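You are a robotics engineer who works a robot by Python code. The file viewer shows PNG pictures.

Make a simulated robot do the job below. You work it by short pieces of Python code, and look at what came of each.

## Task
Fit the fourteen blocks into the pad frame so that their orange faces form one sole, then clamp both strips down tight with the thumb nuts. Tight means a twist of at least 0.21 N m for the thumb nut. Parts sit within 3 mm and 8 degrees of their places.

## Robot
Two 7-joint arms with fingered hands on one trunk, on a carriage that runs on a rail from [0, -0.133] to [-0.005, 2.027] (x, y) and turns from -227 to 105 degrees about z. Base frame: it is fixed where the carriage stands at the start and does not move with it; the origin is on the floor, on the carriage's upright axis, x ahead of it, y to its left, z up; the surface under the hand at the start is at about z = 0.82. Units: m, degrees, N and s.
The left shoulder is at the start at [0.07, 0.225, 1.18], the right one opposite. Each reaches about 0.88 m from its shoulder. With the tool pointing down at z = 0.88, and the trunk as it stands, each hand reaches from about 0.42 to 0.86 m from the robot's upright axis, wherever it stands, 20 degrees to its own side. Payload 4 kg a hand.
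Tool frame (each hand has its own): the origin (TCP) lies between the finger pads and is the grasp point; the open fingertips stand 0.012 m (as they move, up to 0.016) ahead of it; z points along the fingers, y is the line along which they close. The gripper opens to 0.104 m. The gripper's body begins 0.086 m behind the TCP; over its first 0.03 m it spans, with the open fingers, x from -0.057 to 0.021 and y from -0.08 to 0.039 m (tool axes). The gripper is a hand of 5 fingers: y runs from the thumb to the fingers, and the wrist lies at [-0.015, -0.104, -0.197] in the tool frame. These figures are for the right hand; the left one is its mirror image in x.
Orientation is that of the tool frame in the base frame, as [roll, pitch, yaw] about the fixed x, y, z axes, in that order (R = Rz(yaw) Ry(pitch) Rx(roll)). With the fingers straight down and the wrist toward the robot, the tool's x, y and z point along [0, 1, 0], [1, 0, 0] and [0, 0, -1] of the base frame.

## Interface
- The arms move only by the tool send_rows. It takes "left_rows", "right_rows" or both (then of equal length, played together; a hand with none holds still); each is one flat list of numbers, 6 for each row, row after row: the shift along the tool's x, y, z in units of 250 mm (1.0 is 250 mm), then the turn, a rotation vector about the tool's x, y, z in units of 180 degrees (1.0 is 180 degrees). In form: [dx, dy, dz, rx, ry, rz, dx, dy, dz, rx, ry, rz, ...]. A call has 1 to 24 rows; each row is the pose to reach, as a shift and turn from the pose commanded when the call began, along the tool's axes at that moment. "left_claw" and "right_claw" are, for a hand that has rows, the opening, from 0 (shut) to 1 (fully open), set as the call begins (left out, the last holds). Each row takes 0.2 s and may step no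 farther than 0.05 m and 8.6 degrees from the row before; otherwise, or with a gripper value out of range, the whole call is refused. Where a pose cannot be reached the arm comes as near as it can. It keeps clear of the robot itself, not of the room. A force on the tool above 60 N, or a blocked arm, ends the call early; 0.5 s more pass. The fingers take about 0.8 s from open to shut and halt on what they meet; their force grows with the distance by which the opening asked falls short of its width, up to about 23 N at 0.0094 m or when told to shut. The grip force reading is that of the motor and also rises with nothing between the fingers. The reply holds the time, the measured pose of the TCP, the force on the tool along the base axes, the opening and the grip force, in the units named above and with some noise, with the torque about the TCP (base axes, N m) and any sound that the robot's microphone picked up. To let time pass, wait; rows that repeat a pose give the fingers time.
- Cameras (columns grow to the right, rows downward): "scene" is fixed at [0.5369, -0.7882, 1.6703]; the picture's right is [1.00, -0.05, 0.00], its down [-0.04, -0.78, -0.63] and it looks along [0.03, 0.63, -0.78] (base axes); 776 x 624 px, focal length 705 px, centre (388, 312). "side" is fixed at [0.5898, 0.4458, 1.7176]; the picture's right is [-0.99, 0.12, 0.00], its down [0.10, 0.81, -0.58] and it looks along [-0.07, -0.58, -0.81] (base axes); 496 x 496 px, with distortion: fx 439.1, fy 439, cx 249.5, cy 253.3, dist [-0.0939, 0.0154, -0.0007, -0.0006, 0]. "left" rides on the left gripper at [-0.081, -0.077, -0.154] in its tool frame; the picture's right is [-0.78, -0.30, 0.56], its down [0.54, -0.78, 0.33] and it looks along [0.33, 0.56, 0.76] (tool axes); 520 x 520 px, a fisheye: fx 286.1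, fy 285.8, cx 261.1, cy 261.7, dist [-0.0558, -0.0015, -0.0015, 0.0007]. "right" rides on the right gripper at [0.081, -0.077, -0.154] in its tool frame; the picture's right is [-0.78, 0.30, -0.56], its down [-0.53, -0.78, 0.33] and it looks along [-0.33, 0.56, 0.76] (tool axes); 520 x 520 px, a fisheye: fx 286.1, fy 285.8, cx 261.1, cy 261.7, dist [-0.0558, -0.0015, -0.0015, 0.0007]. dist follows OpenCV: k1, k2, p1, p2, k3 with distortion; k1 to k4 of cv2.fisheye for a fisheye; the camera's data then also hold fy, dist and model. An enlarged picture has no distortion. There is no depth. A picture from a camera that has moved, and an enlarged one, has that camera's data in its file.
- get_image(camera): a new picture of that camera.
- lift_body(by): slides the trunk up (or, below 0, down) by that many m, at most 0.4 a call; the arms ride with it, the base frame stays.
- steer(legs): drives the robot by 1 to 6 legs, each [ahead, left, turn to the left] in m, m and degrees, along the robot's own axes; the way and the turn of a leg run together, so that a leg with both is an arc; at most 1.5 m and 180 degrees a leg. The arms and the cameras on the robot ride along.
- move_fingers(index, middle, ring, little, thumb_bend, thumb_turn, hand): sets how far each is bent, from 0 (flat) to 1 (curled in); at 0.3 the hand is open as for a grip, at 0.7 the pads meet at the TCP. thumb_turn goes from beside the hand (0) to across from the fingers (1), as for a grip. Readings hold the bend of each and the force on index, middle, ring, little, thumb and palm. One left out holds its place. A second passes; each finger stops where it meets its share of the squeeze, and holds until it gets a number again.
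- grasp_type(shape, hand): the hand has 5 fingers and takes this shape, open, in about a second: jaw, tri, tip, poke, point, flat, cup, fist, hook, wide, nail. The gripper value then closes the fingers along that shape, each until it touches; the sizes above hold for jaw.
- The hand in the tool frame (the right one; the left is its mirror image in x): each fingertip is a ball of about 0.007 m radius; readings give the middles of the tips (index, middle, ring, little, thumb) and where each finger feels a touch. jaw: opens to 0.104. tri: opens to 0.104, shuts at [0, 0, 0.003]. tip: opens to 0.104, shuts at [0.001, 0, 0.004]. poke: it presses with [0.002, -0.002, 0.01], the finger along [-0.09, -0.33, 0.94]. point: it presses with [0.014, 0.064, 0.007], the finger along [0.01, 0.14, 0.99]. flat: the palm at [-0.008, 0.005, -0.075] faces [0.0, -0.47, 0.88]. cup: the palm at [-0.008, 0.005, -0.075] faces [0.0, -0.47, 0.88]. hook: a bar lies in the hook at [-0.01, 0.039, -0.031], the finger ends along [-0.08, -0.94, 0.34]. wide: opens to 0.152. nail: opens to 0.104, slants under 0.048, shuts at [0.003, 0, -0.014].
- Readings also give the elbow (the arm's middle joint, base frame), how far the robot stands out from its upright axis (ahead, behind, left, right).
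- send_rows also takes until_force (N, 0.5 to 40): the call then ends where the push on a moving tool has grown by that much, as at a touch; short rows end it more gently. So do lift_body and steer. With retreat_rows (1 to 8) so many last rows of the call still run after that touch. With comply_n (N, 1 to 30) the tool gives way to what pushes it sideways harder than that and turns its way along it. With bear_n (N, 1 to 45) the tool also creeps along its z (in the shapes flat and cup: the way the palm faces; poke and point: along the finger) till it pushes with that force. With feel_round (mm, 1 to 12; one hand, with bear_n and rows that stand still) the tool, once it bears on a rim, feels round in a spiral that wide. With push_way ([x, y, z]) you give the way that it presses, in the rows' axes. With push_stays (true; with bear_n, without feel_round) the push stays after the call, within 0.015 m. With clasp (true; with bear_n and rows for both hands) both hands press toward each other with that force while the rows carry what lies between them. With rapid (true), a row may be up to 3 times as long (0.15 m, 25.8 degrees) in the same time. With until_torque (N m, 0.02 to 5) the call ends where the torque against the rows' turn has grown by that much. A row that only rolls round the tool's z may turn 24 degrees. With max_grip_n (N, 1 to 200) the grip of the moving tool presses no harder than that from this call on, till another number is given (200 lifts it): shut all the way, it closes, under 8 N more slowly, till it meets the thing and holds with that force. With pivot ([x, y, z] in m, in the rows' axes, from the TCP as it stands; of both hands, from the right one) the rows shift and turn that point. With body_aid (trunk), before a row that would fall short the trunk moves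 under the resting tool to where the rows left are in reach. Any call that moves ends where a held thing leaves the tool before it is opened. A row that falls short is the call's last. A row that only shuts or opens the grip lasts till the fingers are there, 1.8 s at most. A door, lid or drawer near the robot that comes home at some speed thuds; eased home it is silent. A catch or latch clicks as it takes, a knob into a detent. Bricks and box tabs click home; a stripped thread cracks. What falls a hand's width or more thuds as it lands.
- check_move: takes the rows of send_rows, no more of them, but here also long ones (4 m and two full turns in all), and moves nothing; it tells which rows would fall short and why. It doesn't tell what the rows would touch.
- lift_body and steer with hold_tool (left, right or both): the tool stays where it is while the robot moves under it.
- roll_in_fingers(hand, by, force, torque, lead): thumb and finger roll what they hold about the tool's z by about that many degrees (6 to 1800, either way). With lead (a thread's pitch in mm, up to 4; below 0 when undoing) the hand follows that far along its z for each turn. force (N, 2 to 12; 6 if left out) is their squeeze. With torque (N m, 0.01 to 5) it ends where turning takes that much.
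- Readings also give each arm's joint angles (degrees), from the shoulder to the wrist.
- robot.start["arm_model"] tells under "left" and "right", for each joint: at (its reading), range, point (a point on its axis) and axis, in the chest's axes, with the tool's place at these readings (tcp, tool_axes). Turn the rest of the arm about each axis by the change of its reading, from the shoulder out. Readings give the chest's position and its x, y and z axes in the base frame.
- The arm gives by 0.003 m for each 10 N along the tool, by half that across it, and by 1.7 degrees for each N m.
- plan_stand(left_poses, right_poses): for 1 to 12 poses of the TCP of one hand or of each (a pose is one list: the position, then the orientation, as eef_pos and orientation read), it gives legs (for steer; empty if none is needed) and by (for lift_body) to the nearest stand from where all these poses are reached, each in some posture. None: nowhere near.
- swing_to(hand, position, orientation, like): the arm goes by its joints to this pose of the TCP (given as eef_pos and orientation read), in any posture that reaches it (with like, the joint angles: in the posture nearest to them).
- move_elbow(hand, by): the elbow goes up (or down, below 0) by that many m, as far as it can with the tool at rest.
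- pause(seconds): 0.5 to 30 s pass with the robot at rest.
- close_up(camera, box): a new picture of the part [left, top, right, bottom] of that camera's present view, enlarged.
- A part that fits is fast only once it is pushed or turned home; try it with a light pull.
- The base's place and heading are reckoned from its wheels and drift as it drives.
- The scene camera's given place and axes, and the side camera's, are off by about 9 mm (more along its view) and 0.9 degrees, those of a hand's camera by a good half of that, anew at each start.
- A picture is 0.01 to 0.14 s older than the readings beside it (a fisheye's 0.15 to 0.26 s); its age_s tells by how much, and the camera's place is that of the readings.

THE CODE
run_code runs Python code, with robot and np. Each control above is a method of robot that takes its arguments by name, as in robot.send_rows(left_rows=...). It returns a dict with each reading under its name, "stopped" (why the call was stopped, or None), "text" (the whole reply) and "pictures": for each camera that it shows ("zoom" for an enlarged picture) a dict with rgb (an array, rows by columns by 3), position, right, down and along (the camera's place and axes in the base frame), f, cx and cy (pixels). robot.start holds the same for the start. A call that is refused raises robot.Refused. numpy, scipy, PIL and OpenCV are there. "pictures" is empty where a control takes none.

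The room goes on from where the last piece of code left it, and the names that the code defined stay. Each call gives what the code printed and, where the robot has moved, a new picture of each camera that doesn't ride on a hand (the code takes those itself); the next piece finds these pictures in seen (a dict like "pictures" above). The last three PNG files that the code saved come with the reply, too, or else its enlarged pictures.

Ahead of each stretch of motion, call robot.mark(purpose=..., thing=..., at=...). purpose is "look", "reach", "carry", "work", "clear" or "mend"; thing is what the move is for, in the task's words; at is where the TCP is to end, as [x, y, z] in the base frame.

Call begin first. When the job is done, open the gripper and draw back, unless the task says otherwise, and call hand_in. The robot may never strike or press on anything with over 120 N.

Request:
begin()

```text
The code runs in /workdir/runs/start0.
clock: 0.0
left_eef_pos: [0.509, 0.0948, 1.1118]
left_orientation: [-180.0, 0.0, 90.0]
left_contact_force: [0.4, 0.5, -0.8]
left_moment: [0.0, 0.0, 0.0]
left_finger_gap: 0.1035
left_grasp_force: 0.0
left_shape: jaw
left_bend: [0.3, 0.3, 0.3, 0.3, 0.3, 0.97]
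left_finger forces: [0.1, 0.0, 0.0, 0.1, 0.0, 0.1]
left_fingertips: [[-0.0057, 0.0583, 0.0027], [0.0113, 0.0581, 0.0039], [0.0284, 0.0602, 0.0003], [0.0436, 0.0567, -0.0186], [-0.0002, -0.059, 0.0025]]
left_joint angles: [79.9, 29.8, -53.7, 117.7, 56.2, -113.1, 67.6]
left_elbow: [0.3728, 0.3811, 1.1373]
right_eef_pos: [0.4632, -0.4197, 1.1599]
right_orientation: [-179.9, -0.1, 90.1]
right_contact_force: [-0.2, -0.1, 0.1]
right_moment: [0.01, 0.01, 0.05]
right_finger_gap: 0.1037
right_grasp_force: 0.1
right_shape: jaw
right_bend: [0.3, 0.3, 0.3, 0.3, 0.3, 0.97]
right_finger forces: [0.0, 0.0, 0.0, 0.1, 0.0, 0.0]
right_fingertips: [[0.0051, 0.0582, 0.0029], [-0.0109, 0.0592, 0.0043], [-0.0278, 0.0589, -0.0003], [-0.0437, 0.0568, -0.019], [0.0, -0.0591, 0.0019]]
right_joint angles: [13.7, 115.7, 0.4, 113.0, 104.4, -59.1, 24.4]
right_elbow: [0.0557, -0.5303, 1.3275]
trunk travel left (down, up): [-0.675, 0.265]
robot x, y, heading: [-0.0011, 0.0021, 0.2]
stands out: [0.585, 0.228, 2.247, 0.608]
chest position: [-0.0006, 0.0016, 1.1793]
chest axes: [[1.0, 0.0, 0.0], [0.0, 1.0, 0.0], [0.0, 0.0, 1.0]]
at 0 s; pictures: scene, side
```

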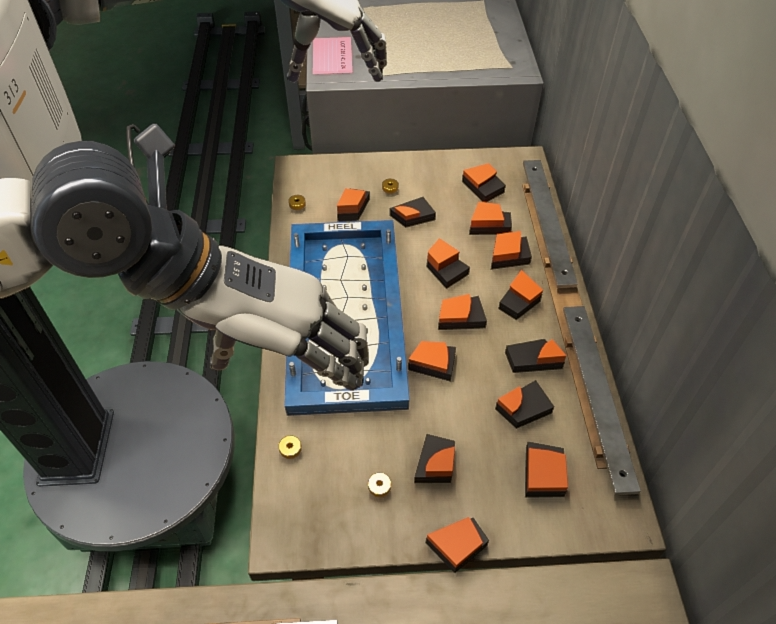

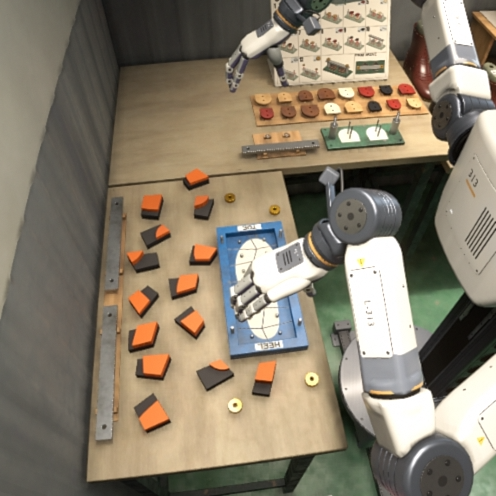

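```python
print(robot.start.keys())
print(robot.start['arm_model'])
from PIL import Image
for k,v in robot.start['pictures'].items():
    print(k,{a:b for a,b in v.items() if a!='rgb'})
r=robot.close_up(camera='scene',box=[260,200,430,420])
Image.fromarray(r['pictures']['zoom']['rgb']).save('a.png')
print({a:b for a,b in r['pictures']['zoom'].items() if a!='rgb'}, r['pictures']['zoom']['rgb'].shape)
r=robot.close_up(camera='side',box=[195,210,335,370])
Image.fromarray(r['pictures']['zoom']['rgb']).save('b.png')
print(r['text'])
r=robot.get_image(camera='right')
Image.fromarray(r['pictures']['right']['rgb']).save('c.png')
print({a:b for a,b in r['pictures']['right'].items() if a!='rgb'})
```

```text
dict_keys(['stopped', 'text', 'clock', 'left_eef_pos', 'left_orientation', 'left_contact_force', 'left_moment', 'left_finger_gap', 'left_grasp_force', 'left_shape', 'left_bend', 'left_finger forces', 'left_fingertips', 'left_joint angles', 'left_elbow', 'right_eef_pos', 'right_orientation', 'right_contact_force', 'right_moment', 'right_finger_gap', 'right_grasp_force', 'right_shape', 'right_bend', 'right_finger forces', 'right_fingertips', 'right_joint angles', 'right_elbow', 'trunk travel left (down, up)', 'robot x, y, heading', 'stands out', 'chest position', 'chest axes', 'pictures', 'arm_model'])
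{'left': {'at': [79.91, 29.77, -53.73, 117.73, 56.21, -113.12, 67.64], 'range': [[-66.0, 170.0], [-23.0, 147.0], [-147.0, 147.0], [2.0, 144.0], [-164.0, 164.0], [-115.0, 115.0], [-172.0, 172.0]], 'point': [[0.07, 0.155, 0.0], [0.07, 0.225, 0.0], [0.1571, 0.2756, -0.0155], [0.3705, 0.3798, -0.0414], [0.3946, 0.295, 0.0143], [0.404, 0.1099, 0.1284], [0.4371, 0.1099, 0.0845]], 'axis': [[0.0, -1.0, 0.0], [0.1751, 0.0, 0.9845], [-0.8546, -0.4965, 0.152], [0.148, -0.5136, -0.8452], [-0.0429, 0.8505, -0.5243], [-0.7388, -0.3803, -0.5564], [-0.6017, 0.0004, 0.7987]], 'slides': [False, False, False, False, False, False, False], 'tcp': [0.5084, 0.0949, -0.0688], 'tool_axes': [[0.0004, 1.0, -0.0002], [1.0, -0.0004, -0.0001], [-0.0001, -0.0002, -1.0]]}, 'right': {'at': [13.71, 115.65, 0.44, 112.97, 104.45, -59.1, 24.43], 'range': [[-66.0, 170.0], [-23.0, 147.0], [-147.0, 147.0], [2.0, 144.0], [-164.0, 164.0], [-115.0, 115.0], [-172.0, 172.0]], 'point': [[0.07, -0.155, 0.0], [0.07, -0.225, 0.0], [0.0595, -0.317, 0.0429], [0.0545, -0.5314, 0.1479], [0.1557, -0.5117, 0.1637], [0.3587, -0.4345, 0.1768], [0.3918, -0.4345, 0.1329]], 'axis': [[0.0, -1.0, 0.0], [-0.9715, 0.0, -0.237], [-0.1026, -0.9015, 0.4205], [-0.2211, 0.4329, 0.8739], [0.933, 0.3549, 0.0603], [0.3302, -0.9105, 0.249], [0.6021, 0.0, -0.7984]], 'slides': [False, False, False, False, False, False, False], 'tcp': [0.4632, -0.4195, -0.0204], 'tool_axes': [[0.0, 1.0, 0.0], [1.0, 0.0, 0.0003], [0.0003, 0.0, -1.0]]}}
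scene {'position': array([ 0.5369, -0.7882,  1.6703]), 'right': array([ 0.999 , -0.0453,  0.    ]), 'down': array([-0.0354, -0.779 , -0.626 ]), 'along': array([ 0.0284,  0.6254, -0.7798]), 'f': 705.2, 'cx': 388.0, 'cy': 312.0, 'age_s': 0.059}
right {'position': array([ 0.3859, -0.3384,  1.3134]), 'right': array([ 0.297 , -0.7761,  0.5563]), 'down': array([-0.7762, -0.5355, -0.3327]), 'along': array([ 0.5561, -0.333 , -0.7615]), 'f': 286.1, 'cx': 261.1, 'cy': 261.7, 'fy': 285.8, 'dist': array([-0.0558, -0.0015, -0.0015,  0.0007]), 'model': 'fisheye', 'age_s': 0.208}
left {'position': array([0.4321, 0.0129, 1.2659]), 'right': array([-0.2962, -0.7767, -0.5558]), 'down': array([-0.7771,  0.5343, -0.3326]), 'along': array([ 0.5554,  0.3335, -0.7618]), 'f': 286.1, 'cx': 261.1, 'cy': 261.7, 'fy': 285.8, 'dist': array([-0.0558, -0.0015, -0.0015,  0.0007]), 'model': 'fisheye', 'age_s': 0.187}
side {'position': array([0.5898, 0.4458, 1.7176]), 'right': array([-0.9926,  0.1214,  0.    ]), 'down': array([ 0.0989,  0.8082, -0.5805]), 'along': array([-0.0705, -0.5762, -0.8143]), 'f': 439.1, 'cx': 249.5, 'cy': 253.3, 'fy': 439.0, 'dist': array([-0.0939,  0.0154, -0.0007, -0.0006,  0.    ]), 'model': 'radial', 'age_s': 0.097}
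{'position': array([ 0.5369, -0.7882,  1.6703]), 'right': array([ 0.999 , -0.0453,  0.    ]), 'down': array([-0.0354, -0.779 , -0.626 ]), 'along': array([ 0.0284,  0.6254, -0.7798]), 'f': 2000.2, 'cx': 510.0, 'cy': 317.7, 'age_s': 0.059} (624, 776, 3)
3.07 times; it has an f, cx and cy of its own
{'position': array([ 0.3859, -0.3384,  1.3134]), 'right': array([ 0.297 , -0.7761,  0.5563]), 'down': array([-0.7762, -0.5355, -0.3327]), 'along': array([ 0.5561, -0.333 , -0.7615]), 'f': 286.1, 'cx': 261.1, 'cy': 261.7, 'fy': 285.8, 'dist': array([-0.0558, -0.0015, -0.0015,  0.0007]), 'model': 'fisheye', 'age_s': 0.208}
at 0 s; pictures: a.png, b.png, c.png
```

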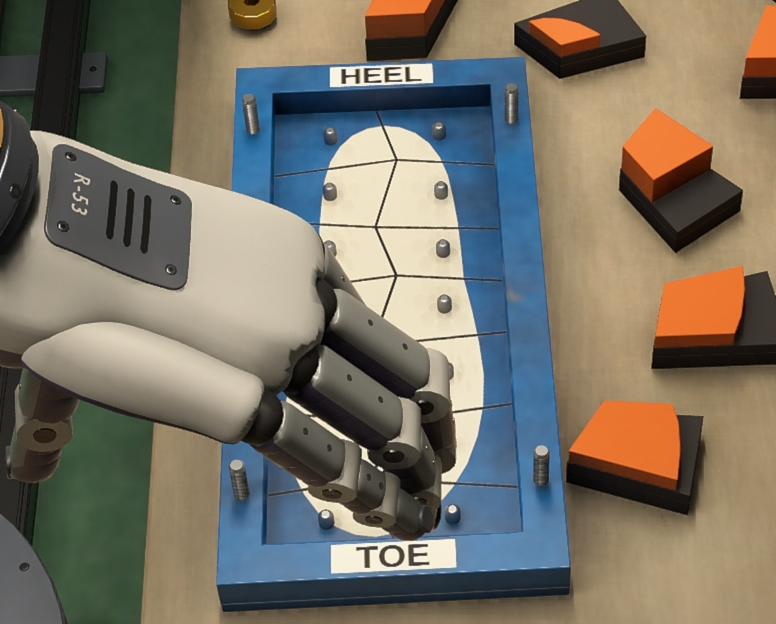

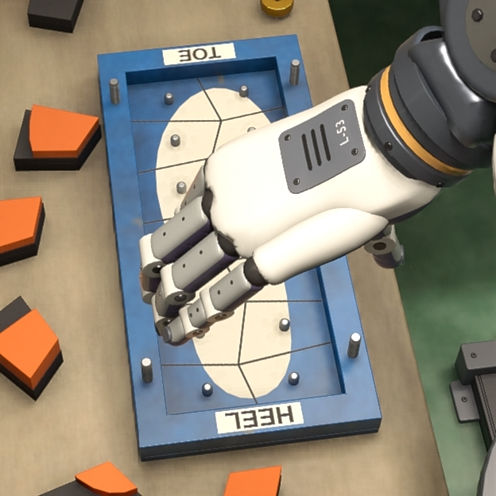

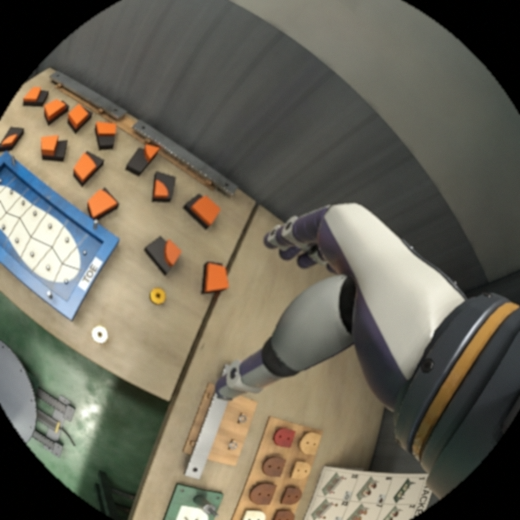

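```python
def save(a,n): Image.fromarray(a).save(n)
def zoom(cam,box,n=None):
    r=robot.close_up(camera=cam,box=box); p=r['pictures']['zoom']
    if n: save(p['rgb'],n)
    return p
def img(cam,n=None):
    p=robot.get_image(camera=cam)['pictures'][cam]
    if n: save(p['rgb'],n)
    return p
L0=img('left','a.png')
R0=img('right')
p=zoom('right',[0,130,140,330],'b.png')
print({a:b for a,b in p.items() if a!='rgb'},p['rgb'].shape)
p=zoom('scene',[400,150,600,330],'c.png')
```

```text
{'position': array([ 0.3859, -0.3384,  1.3134]), 'right': array([ 0.297 , -0.7761,  0.5563]), 'down': array([-0.7762, -0.5355, -0.3327]), 'along': array([ 0.5561, -0.333 , -0.7615]), 'f': 400.9, 'cx': 703.4, 'cy': 358.1, 'age_s': 0.208} (520, 520, 3)
at 0 s; pictures: a.png, b.png, c.png
```

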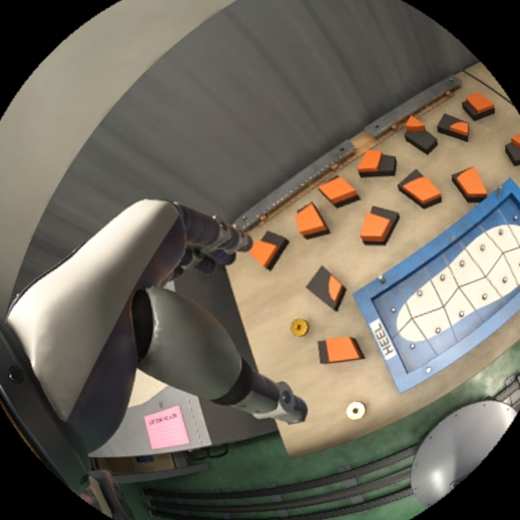

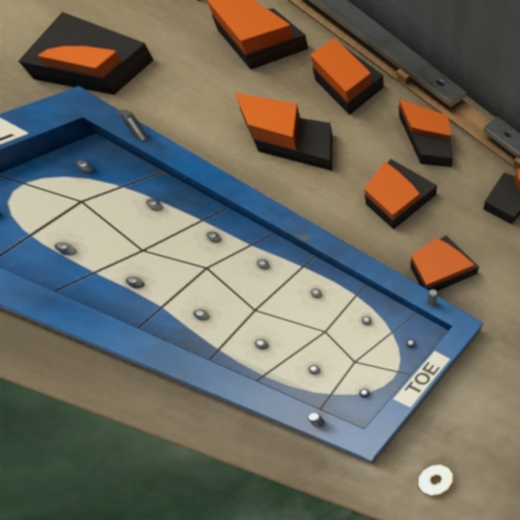

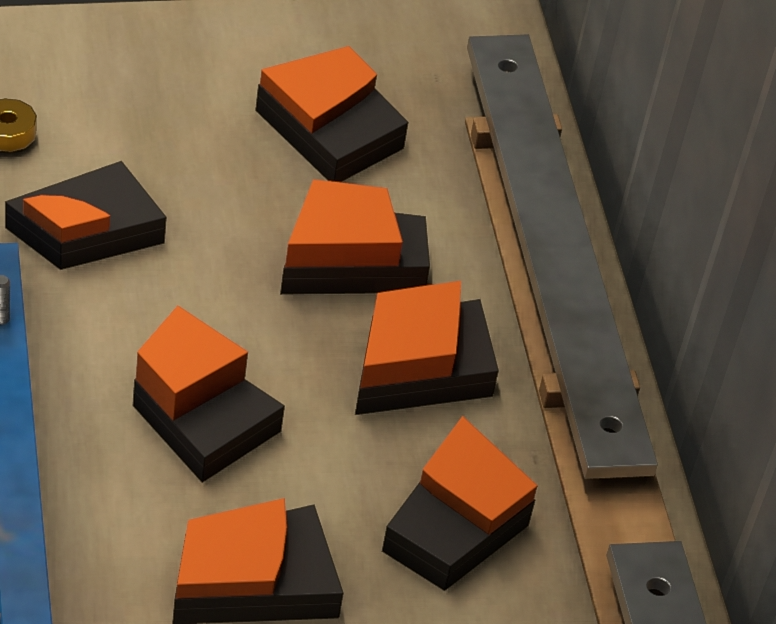

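```python
import cv2, pickle, time
def mosaic(cam, box, step, Z=6, n=1):
    # virtual pinhole, same axes, f = Z*f0
    base=robot.start['pictures'][cam]
    tiles=[]
    for y in range(box[1],box[3],step[1]):
        for x in range(box[0],box[2],step[0]):
            W,H=(776,624) if cam=='scene' else (496,496)
            bw=W/Z; bh=H/Z
            b=[x,y,min(W,x+bw),min(H,y+bh)]
            ps=[zoom(cam,[int(round(v)) for v in b]) for i in range(n)]
            p=ps[0]; p['rgb']=np.mean([q['rgb'] for q in ps],0).astype(np.uint8)
            tiles.append(p)
    return tiles
def stitch(tiles,f=None):
    f=f or np.median([t['f'] for t in tiles])
    ext=[]
    for t in tiles:
        h,w=t['rgb'].shape[:2]
        ext.append([(0-t['cx'])/t['f'],(0-t['cy'])/t['f'],(w-1-t['cx'])/t['f'],(h-1-t['cy'])/t['f']])
    ext=np.array(ext); x0,y0=ext[:,0].min(),ext[:,1].min(); x1,y1=ext[:,2].max(),ext[:,3].max()
    W=int((x1-x0)*f); H=int((y1-y0)*f); cx=-x0*f; cy=-y0*f
    acc=np.zeros((H,W,3),np.float32); ws=np.zeros((H,W),np.float32)
    for t in tiles:
        h,w=t['rgb'].shape[:2]; s=f/t['f']
        M=np.array([[s,0,cx-s*t['cx']],[0,s,cy-s*t['cy']]])
        wy=np.minimum(np.arange(h),np.arange(h)[::-1]); wx=np.minimum(np.arange(w),np.arange(w)[::-1])
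        wt=np.minimum(np.minimum.outer(wy,wx),40).astype(np.float32)
        a=cv2.warpAffine(t['rgb'].astype(np.float32),M,(W,H),flags=cv2.INTER_CUBIC,borderMode=cv2.BORDER_REPLICATE); ww=cv2.warpAffine(wt,M,(W,H))
        acc+=a*ww[...,None]; ws+=ww
    out={k:v for k,v in tiles[0].items() if k!='rgb'}
    out.update(rgb=np.clip(acc/np.maximum(ws,1e-6)[...,None],0,255).astype(np.uint8),f=f,cx=cx,cy=cy)
    return out
t=time.time()
ts=mosaic('scene',[235,135,660,570],[110,88])
S0=stitch(ts); print(S0['rgb'].shape,S0['f'],S0['cx'],S0['cy'],time.time()-t)
td=mosaic('side',[80,155,340,470],[68,68])
D0=stitch(td); print(D0['rgb'].shape,D0['f'],D0['cx'],D0['cy'],time.time()-t)
print([(t['f'],t['cx'],t['cy']) for t in td][:6])
save(S0['rgb'],'S0.png'); save(D0['rgb'],'D0.png')
print(robot.get_image(camera='scene').get('clock'))
```

```text
(2735, 2755, 3) 4231.2 919.0 1062.0000000000002 34.01984763145447
(2091, 1734, 3) 2548.55 1027.2216836734694 583.5722878519394 53.58957862854004
[(2539.5, 997.9, 581.5), (2594.9, 605.0, 586.2), (2608.4, 199.8, 586.9), (2581.4, -203.4, 585.2), (2555.0, 1001.0, 181.3), (2605.7, 606.0, 181.0)]
None
at 0 s; pictures: none, as the robot has not moved
```

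View /workdir/runs/start0/S0.png

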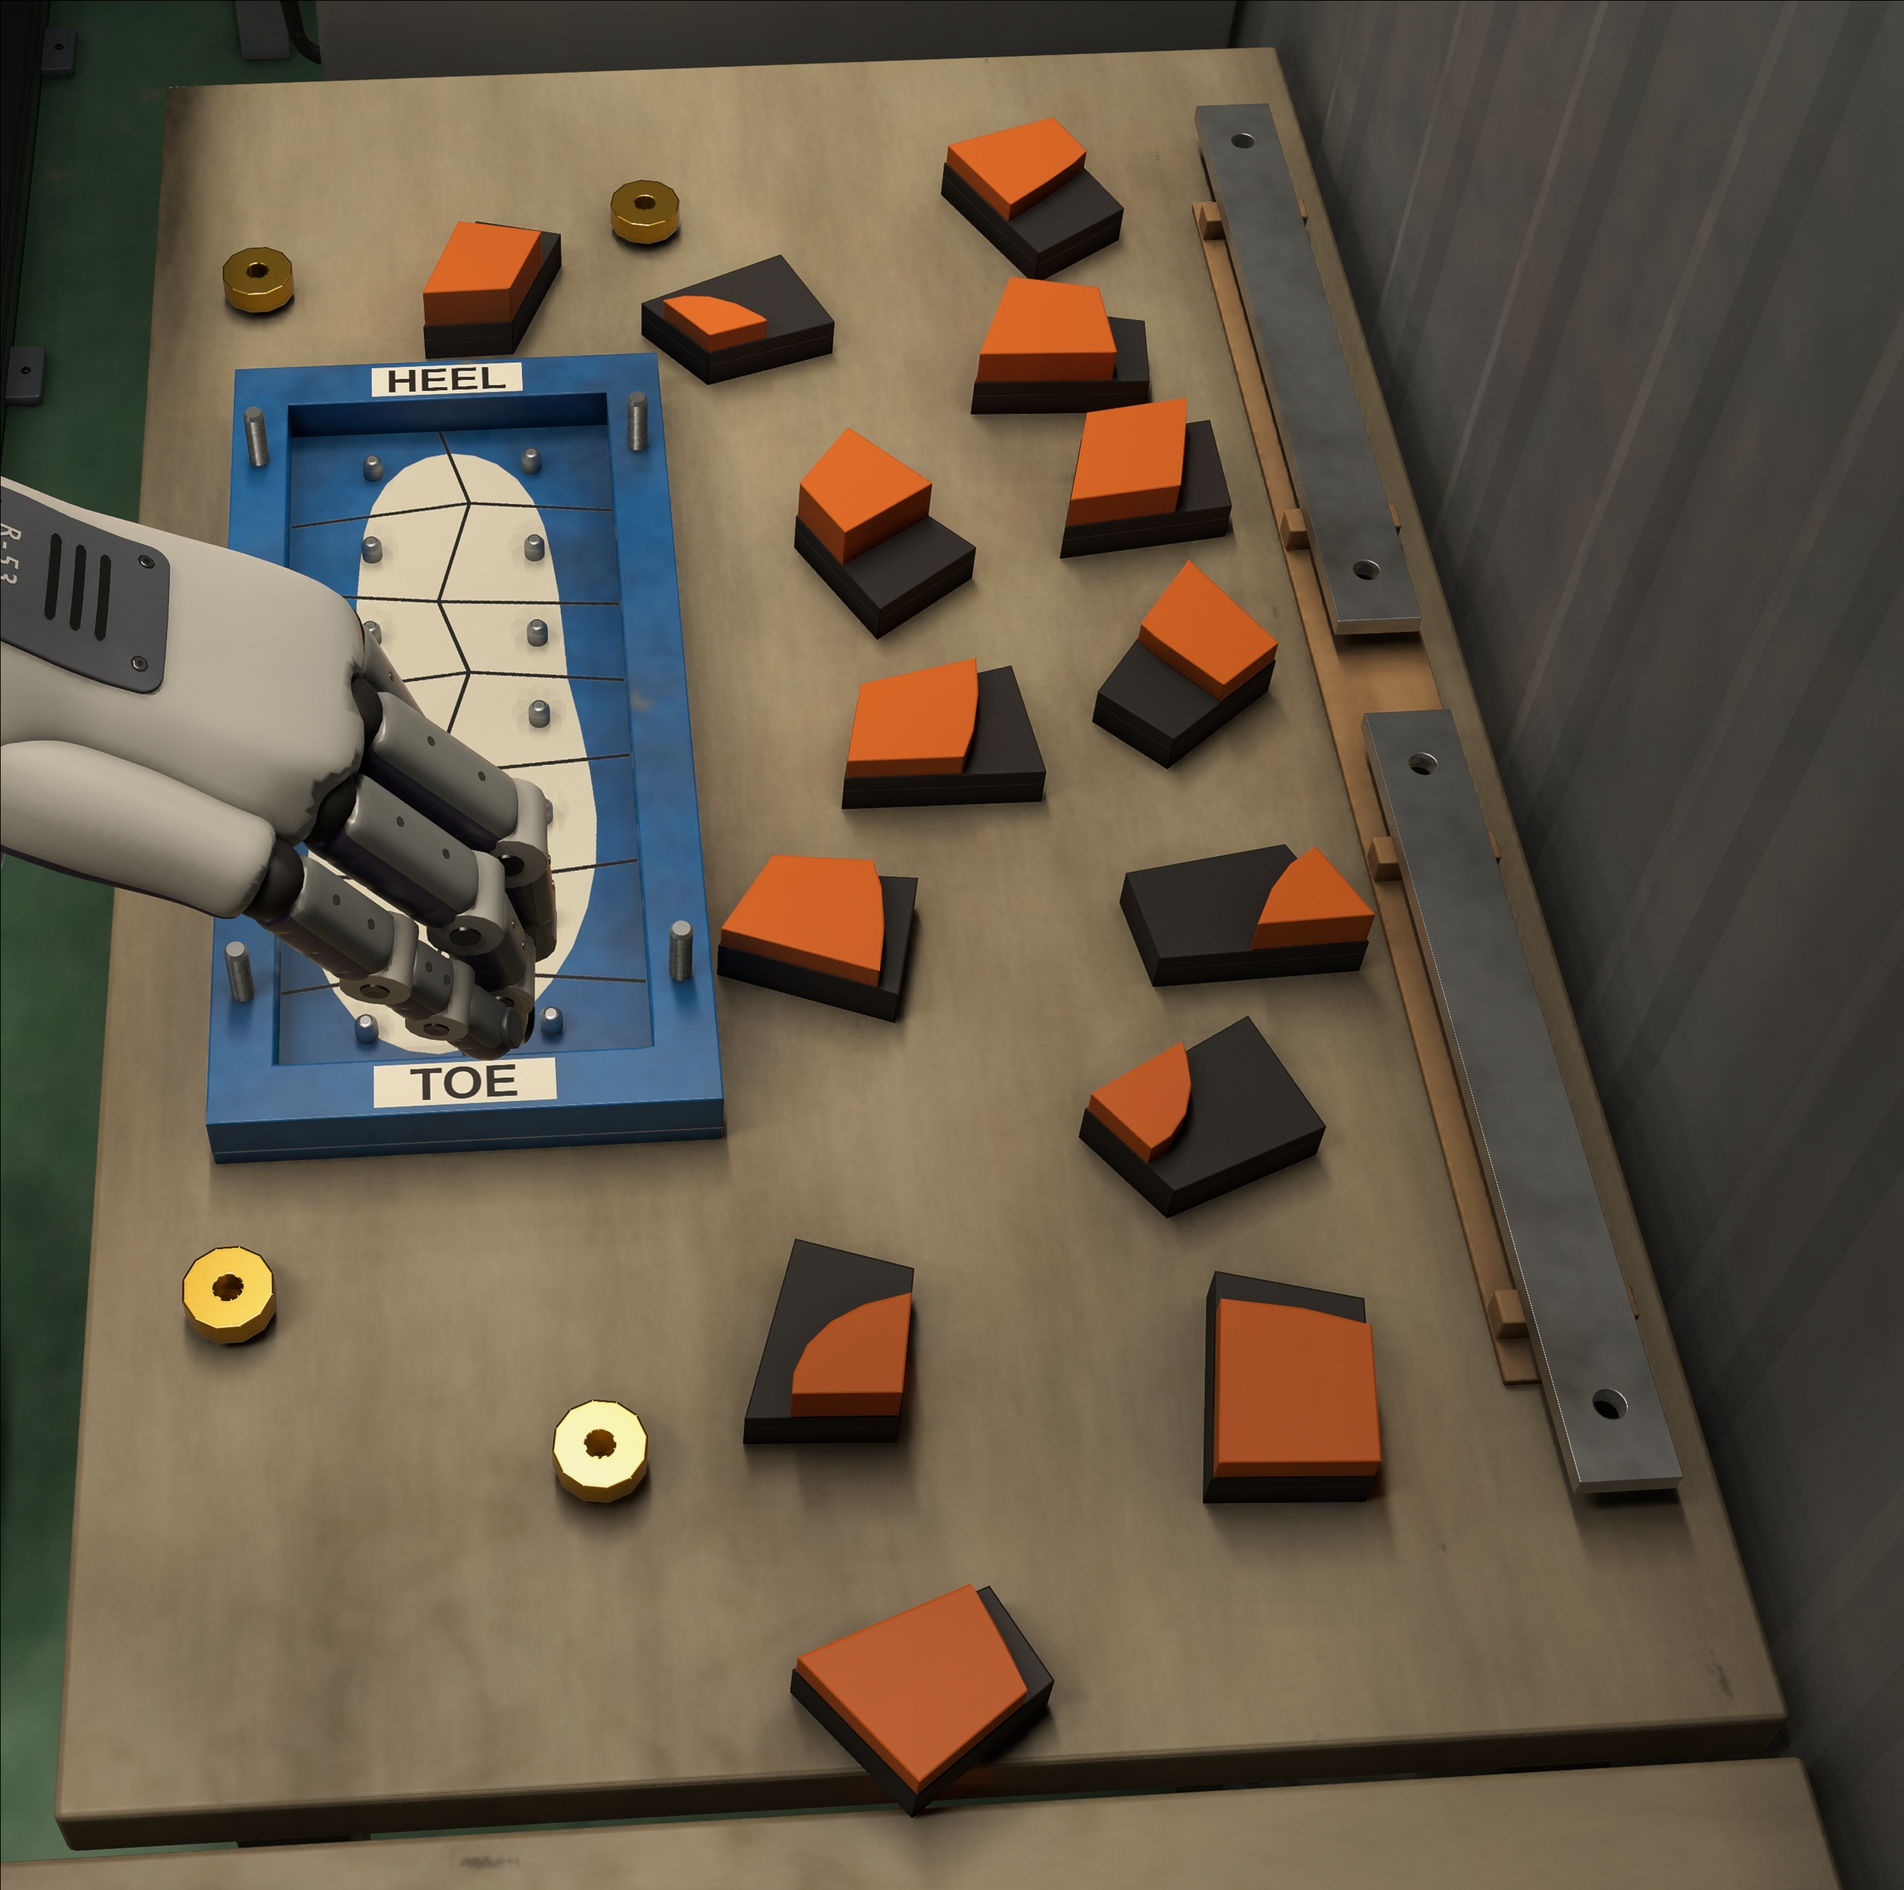

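View /workdir/runs/start0/D0.png

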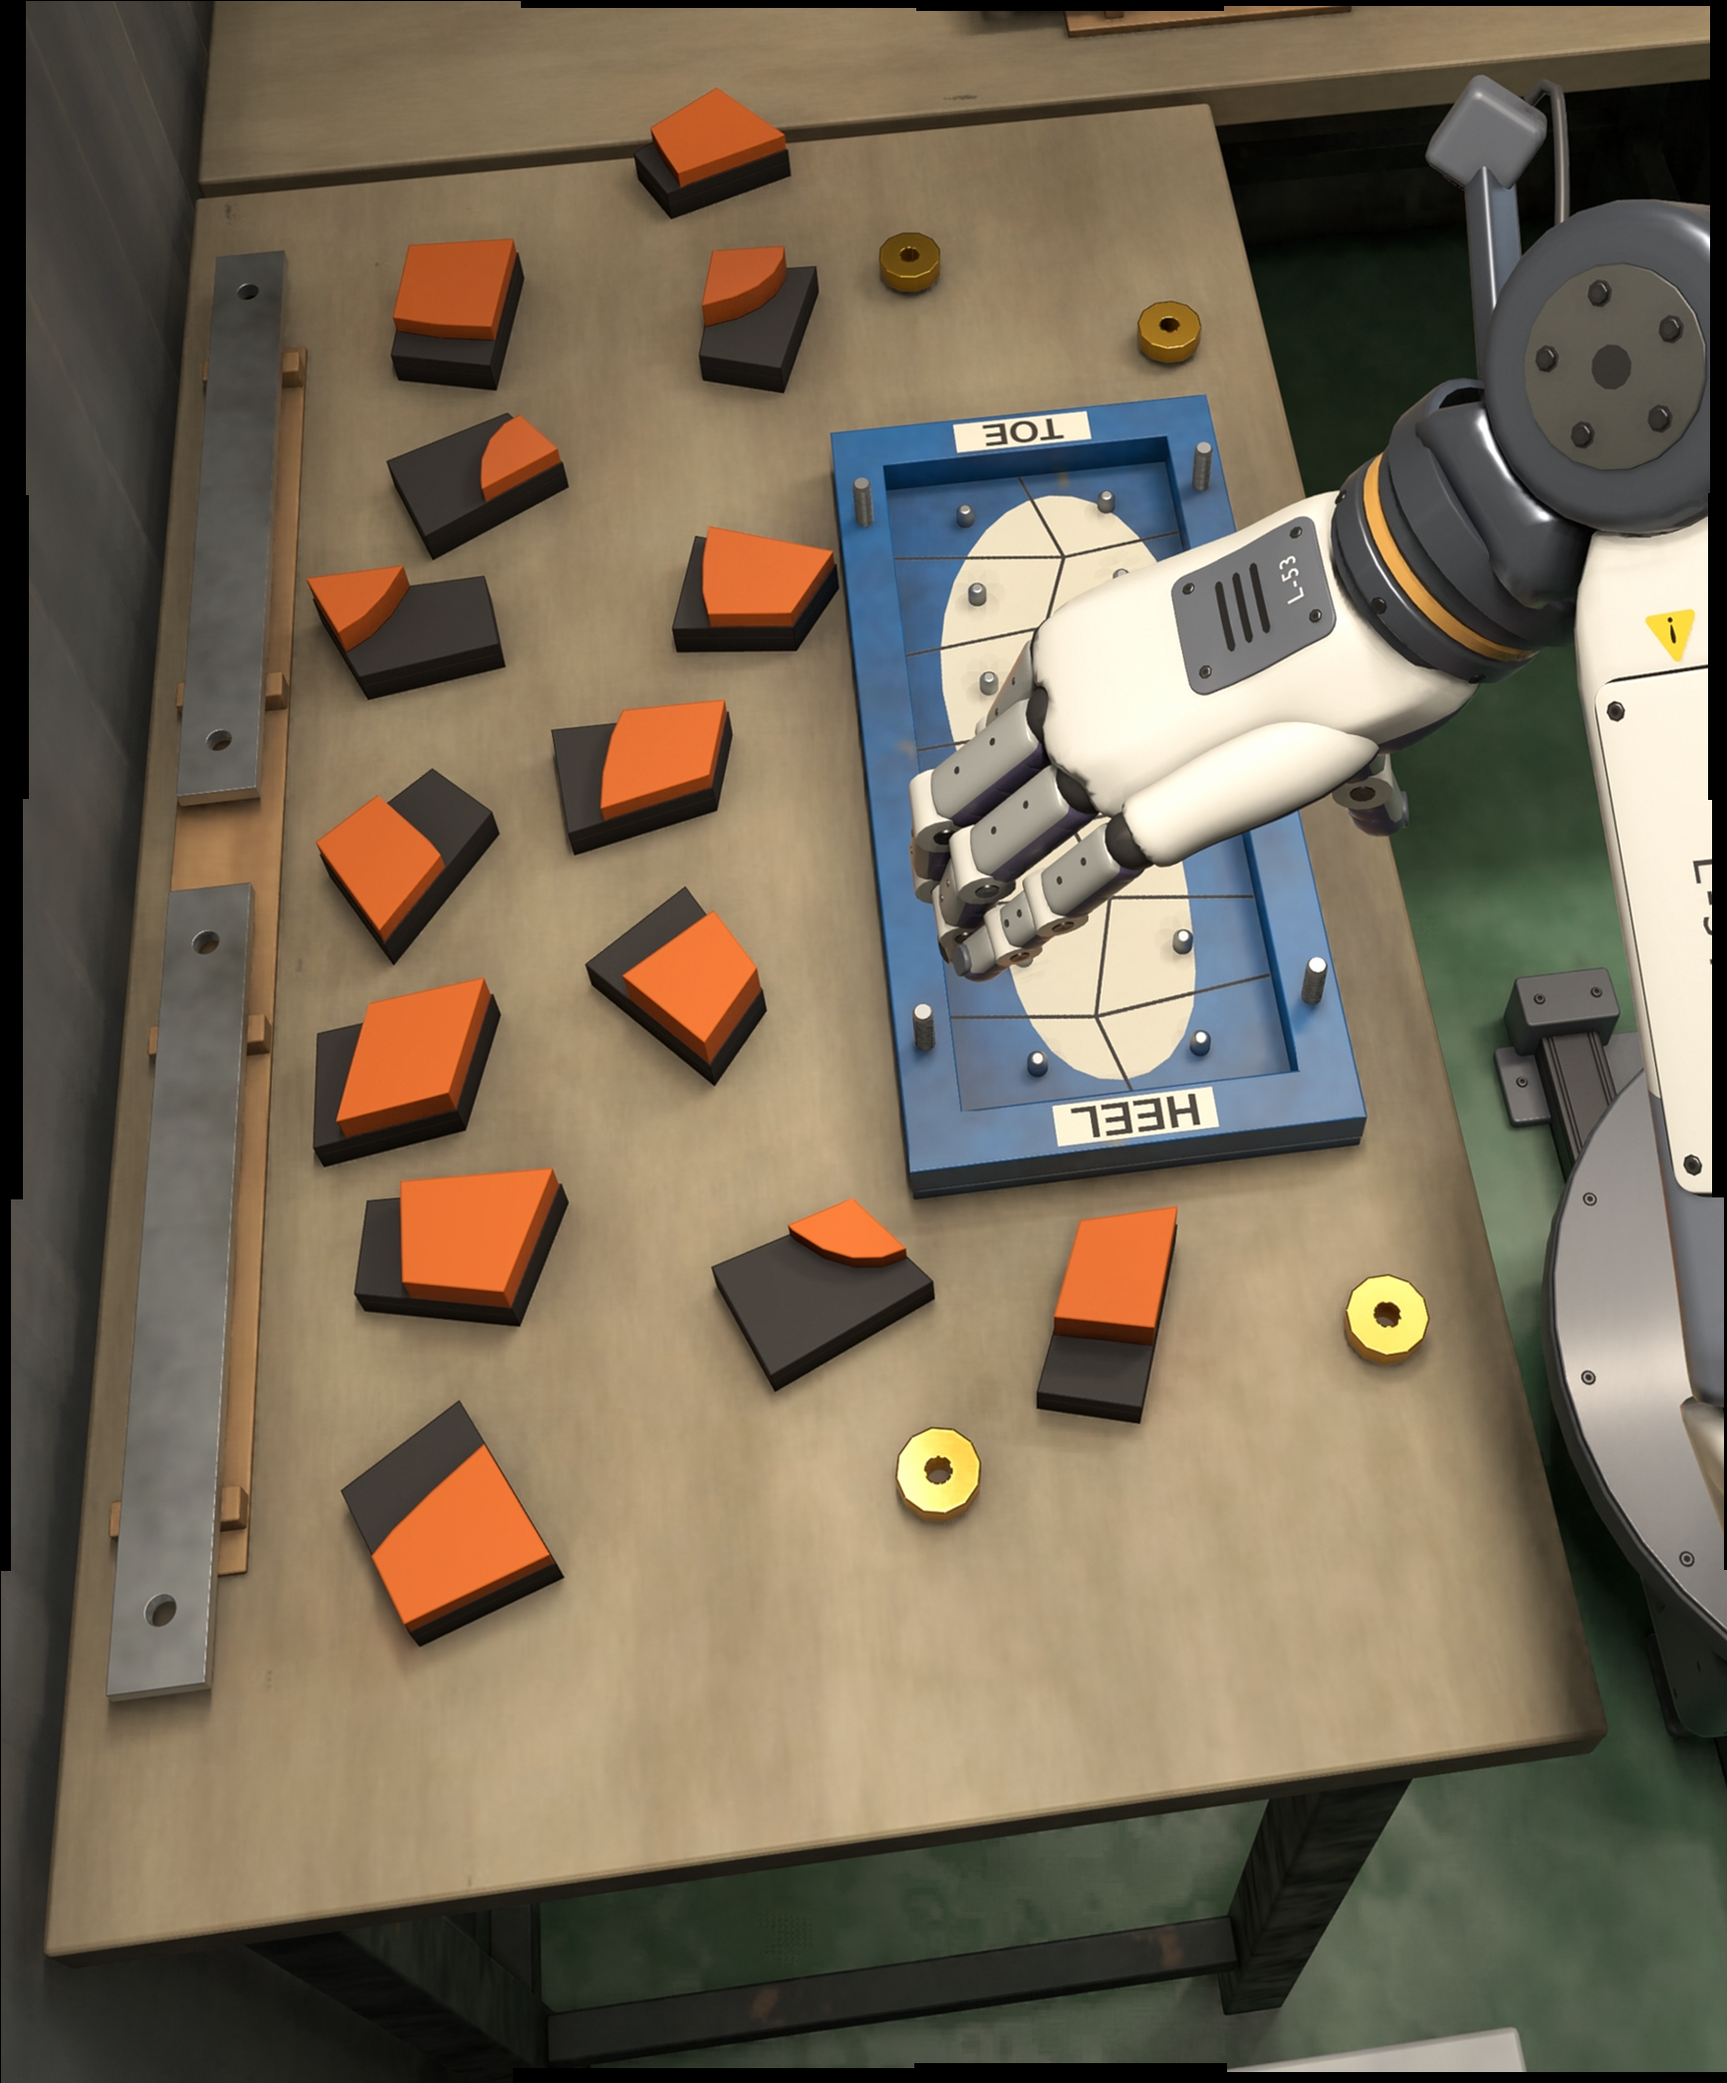

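```python
from scipy.spatial.transform import Rotation as Rot
def camR(p): 
    R=np.array([p['right'],p['down'],p['along']],float)   # rows: world->cam
    u,s,vt=np.linalg.svd(R); return u@vt
def restitch(tiles,Rv,f,box):
    # virtual camera with rotation Rv (world->cam), box in normalised coords x0,y0,x1,y1
    W=int((box[2]-box[0])*f); H=int((box[3]-box[1])*f); cx=-box[0]*f; cy=-box[1]*f
    Kv=np.array([[f,0,cx],[0,f,cy],[0,0,1]])
    acc=np.zeros((H,W,3),np.float32); ws=np.zeros((H,W),np.float32)
    for t in tiles:
        h,w=t['rgb'].shape[:2]
        K=np.array([[t['f'],0,t['cx']],[0,t['f'],t['cy']],[0,0,1]])
        Hm=Kv@Rv@camR(t).T@np.linalg.inv(K)
        wy=np.minimum(np.arange(h),np.arange(h)[::-1]); wx=np.minimum(np.arange(w),np.arange(w)[::-1])
        wt=np.minimum(np.minimum.outer(wy,wx),60).astype(np.float32)
        a=cv2.warpPerspective(t['rgb'].astype(np.float32),Hm,(W,H),flags=cv2.INTER_CUBIC,borderMode=cv2.BORDER_REPLICATE); ww=cv2.warpPerspective(wt,Hm,(W,H))
        acc+=a*ww[...,None]; ws+=ww
    return dict(rgb=np.clip(acc/np.maximum(ws,1e-6)[...,None],0,255).astype(np.uint8),f=f,cx=cx,cy=cy,position=np.array(tiles[0]['position']),right=Rv[0],down=Rv[1],along=Rv[2])
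def htiles(cam,box,sz=86,step=68):
    out=[]
    for y in range(box[1],box[3],step):
        for x in range(box[0],box[2],step):
            x0=min(x,520-sz); y0=min(y,520-sz)
            try: out.append(zoom(cam,[x0,y0,x0+sz,y0+sz]))
            except Exception as e: print(x,y,e)
    return out
t=time.time()
tr=htiles('right',[0,50,240,350]); tl=htiles('left',[240,70,520,430])
print(len(tr),len(tl),time.time()-t,[round(t['f']) for t in tr])
Rdown=np.array([[1,0,0],[0,-1,0],[0,0,-1.]])
def ortho_box(C,z,xr,yr): 
    h=C[2]-z; return [(xr[0]-C[0])/h,-(yr[1]-C[1])/h,(xr[1]-C[0])/h,-(yr[0]-C[1])/h],h
b,h=ortho_box(tr[0]['position'],0.82,(0.33,0.88),(-0.48,0.25)); HR0=restitch(tr,Rdown,h*2500,b)
b,h=ortho_box(tl[0]['position'],0.82,(0.33,0.88),(-0.48,0.25)); HL0=restitch(tl,Rdown,h*2500,b)
save(HR0['rgb'],'HR0.png'); save(HL0['rgb'],'HL0.png'); print(HR0['rgb'].shape)
```

```text
20 30 65.04879093170166 [332, 607, 852, 1022, 274, 914, 1270, 1426, 645, 1108, 1482, 1658, 639, 1103, 1478, 1653, 275, 905, 1257, 1413]
(1824, 1374, 3)
at 0 s; pictures: HR0.png, HL0.png
```

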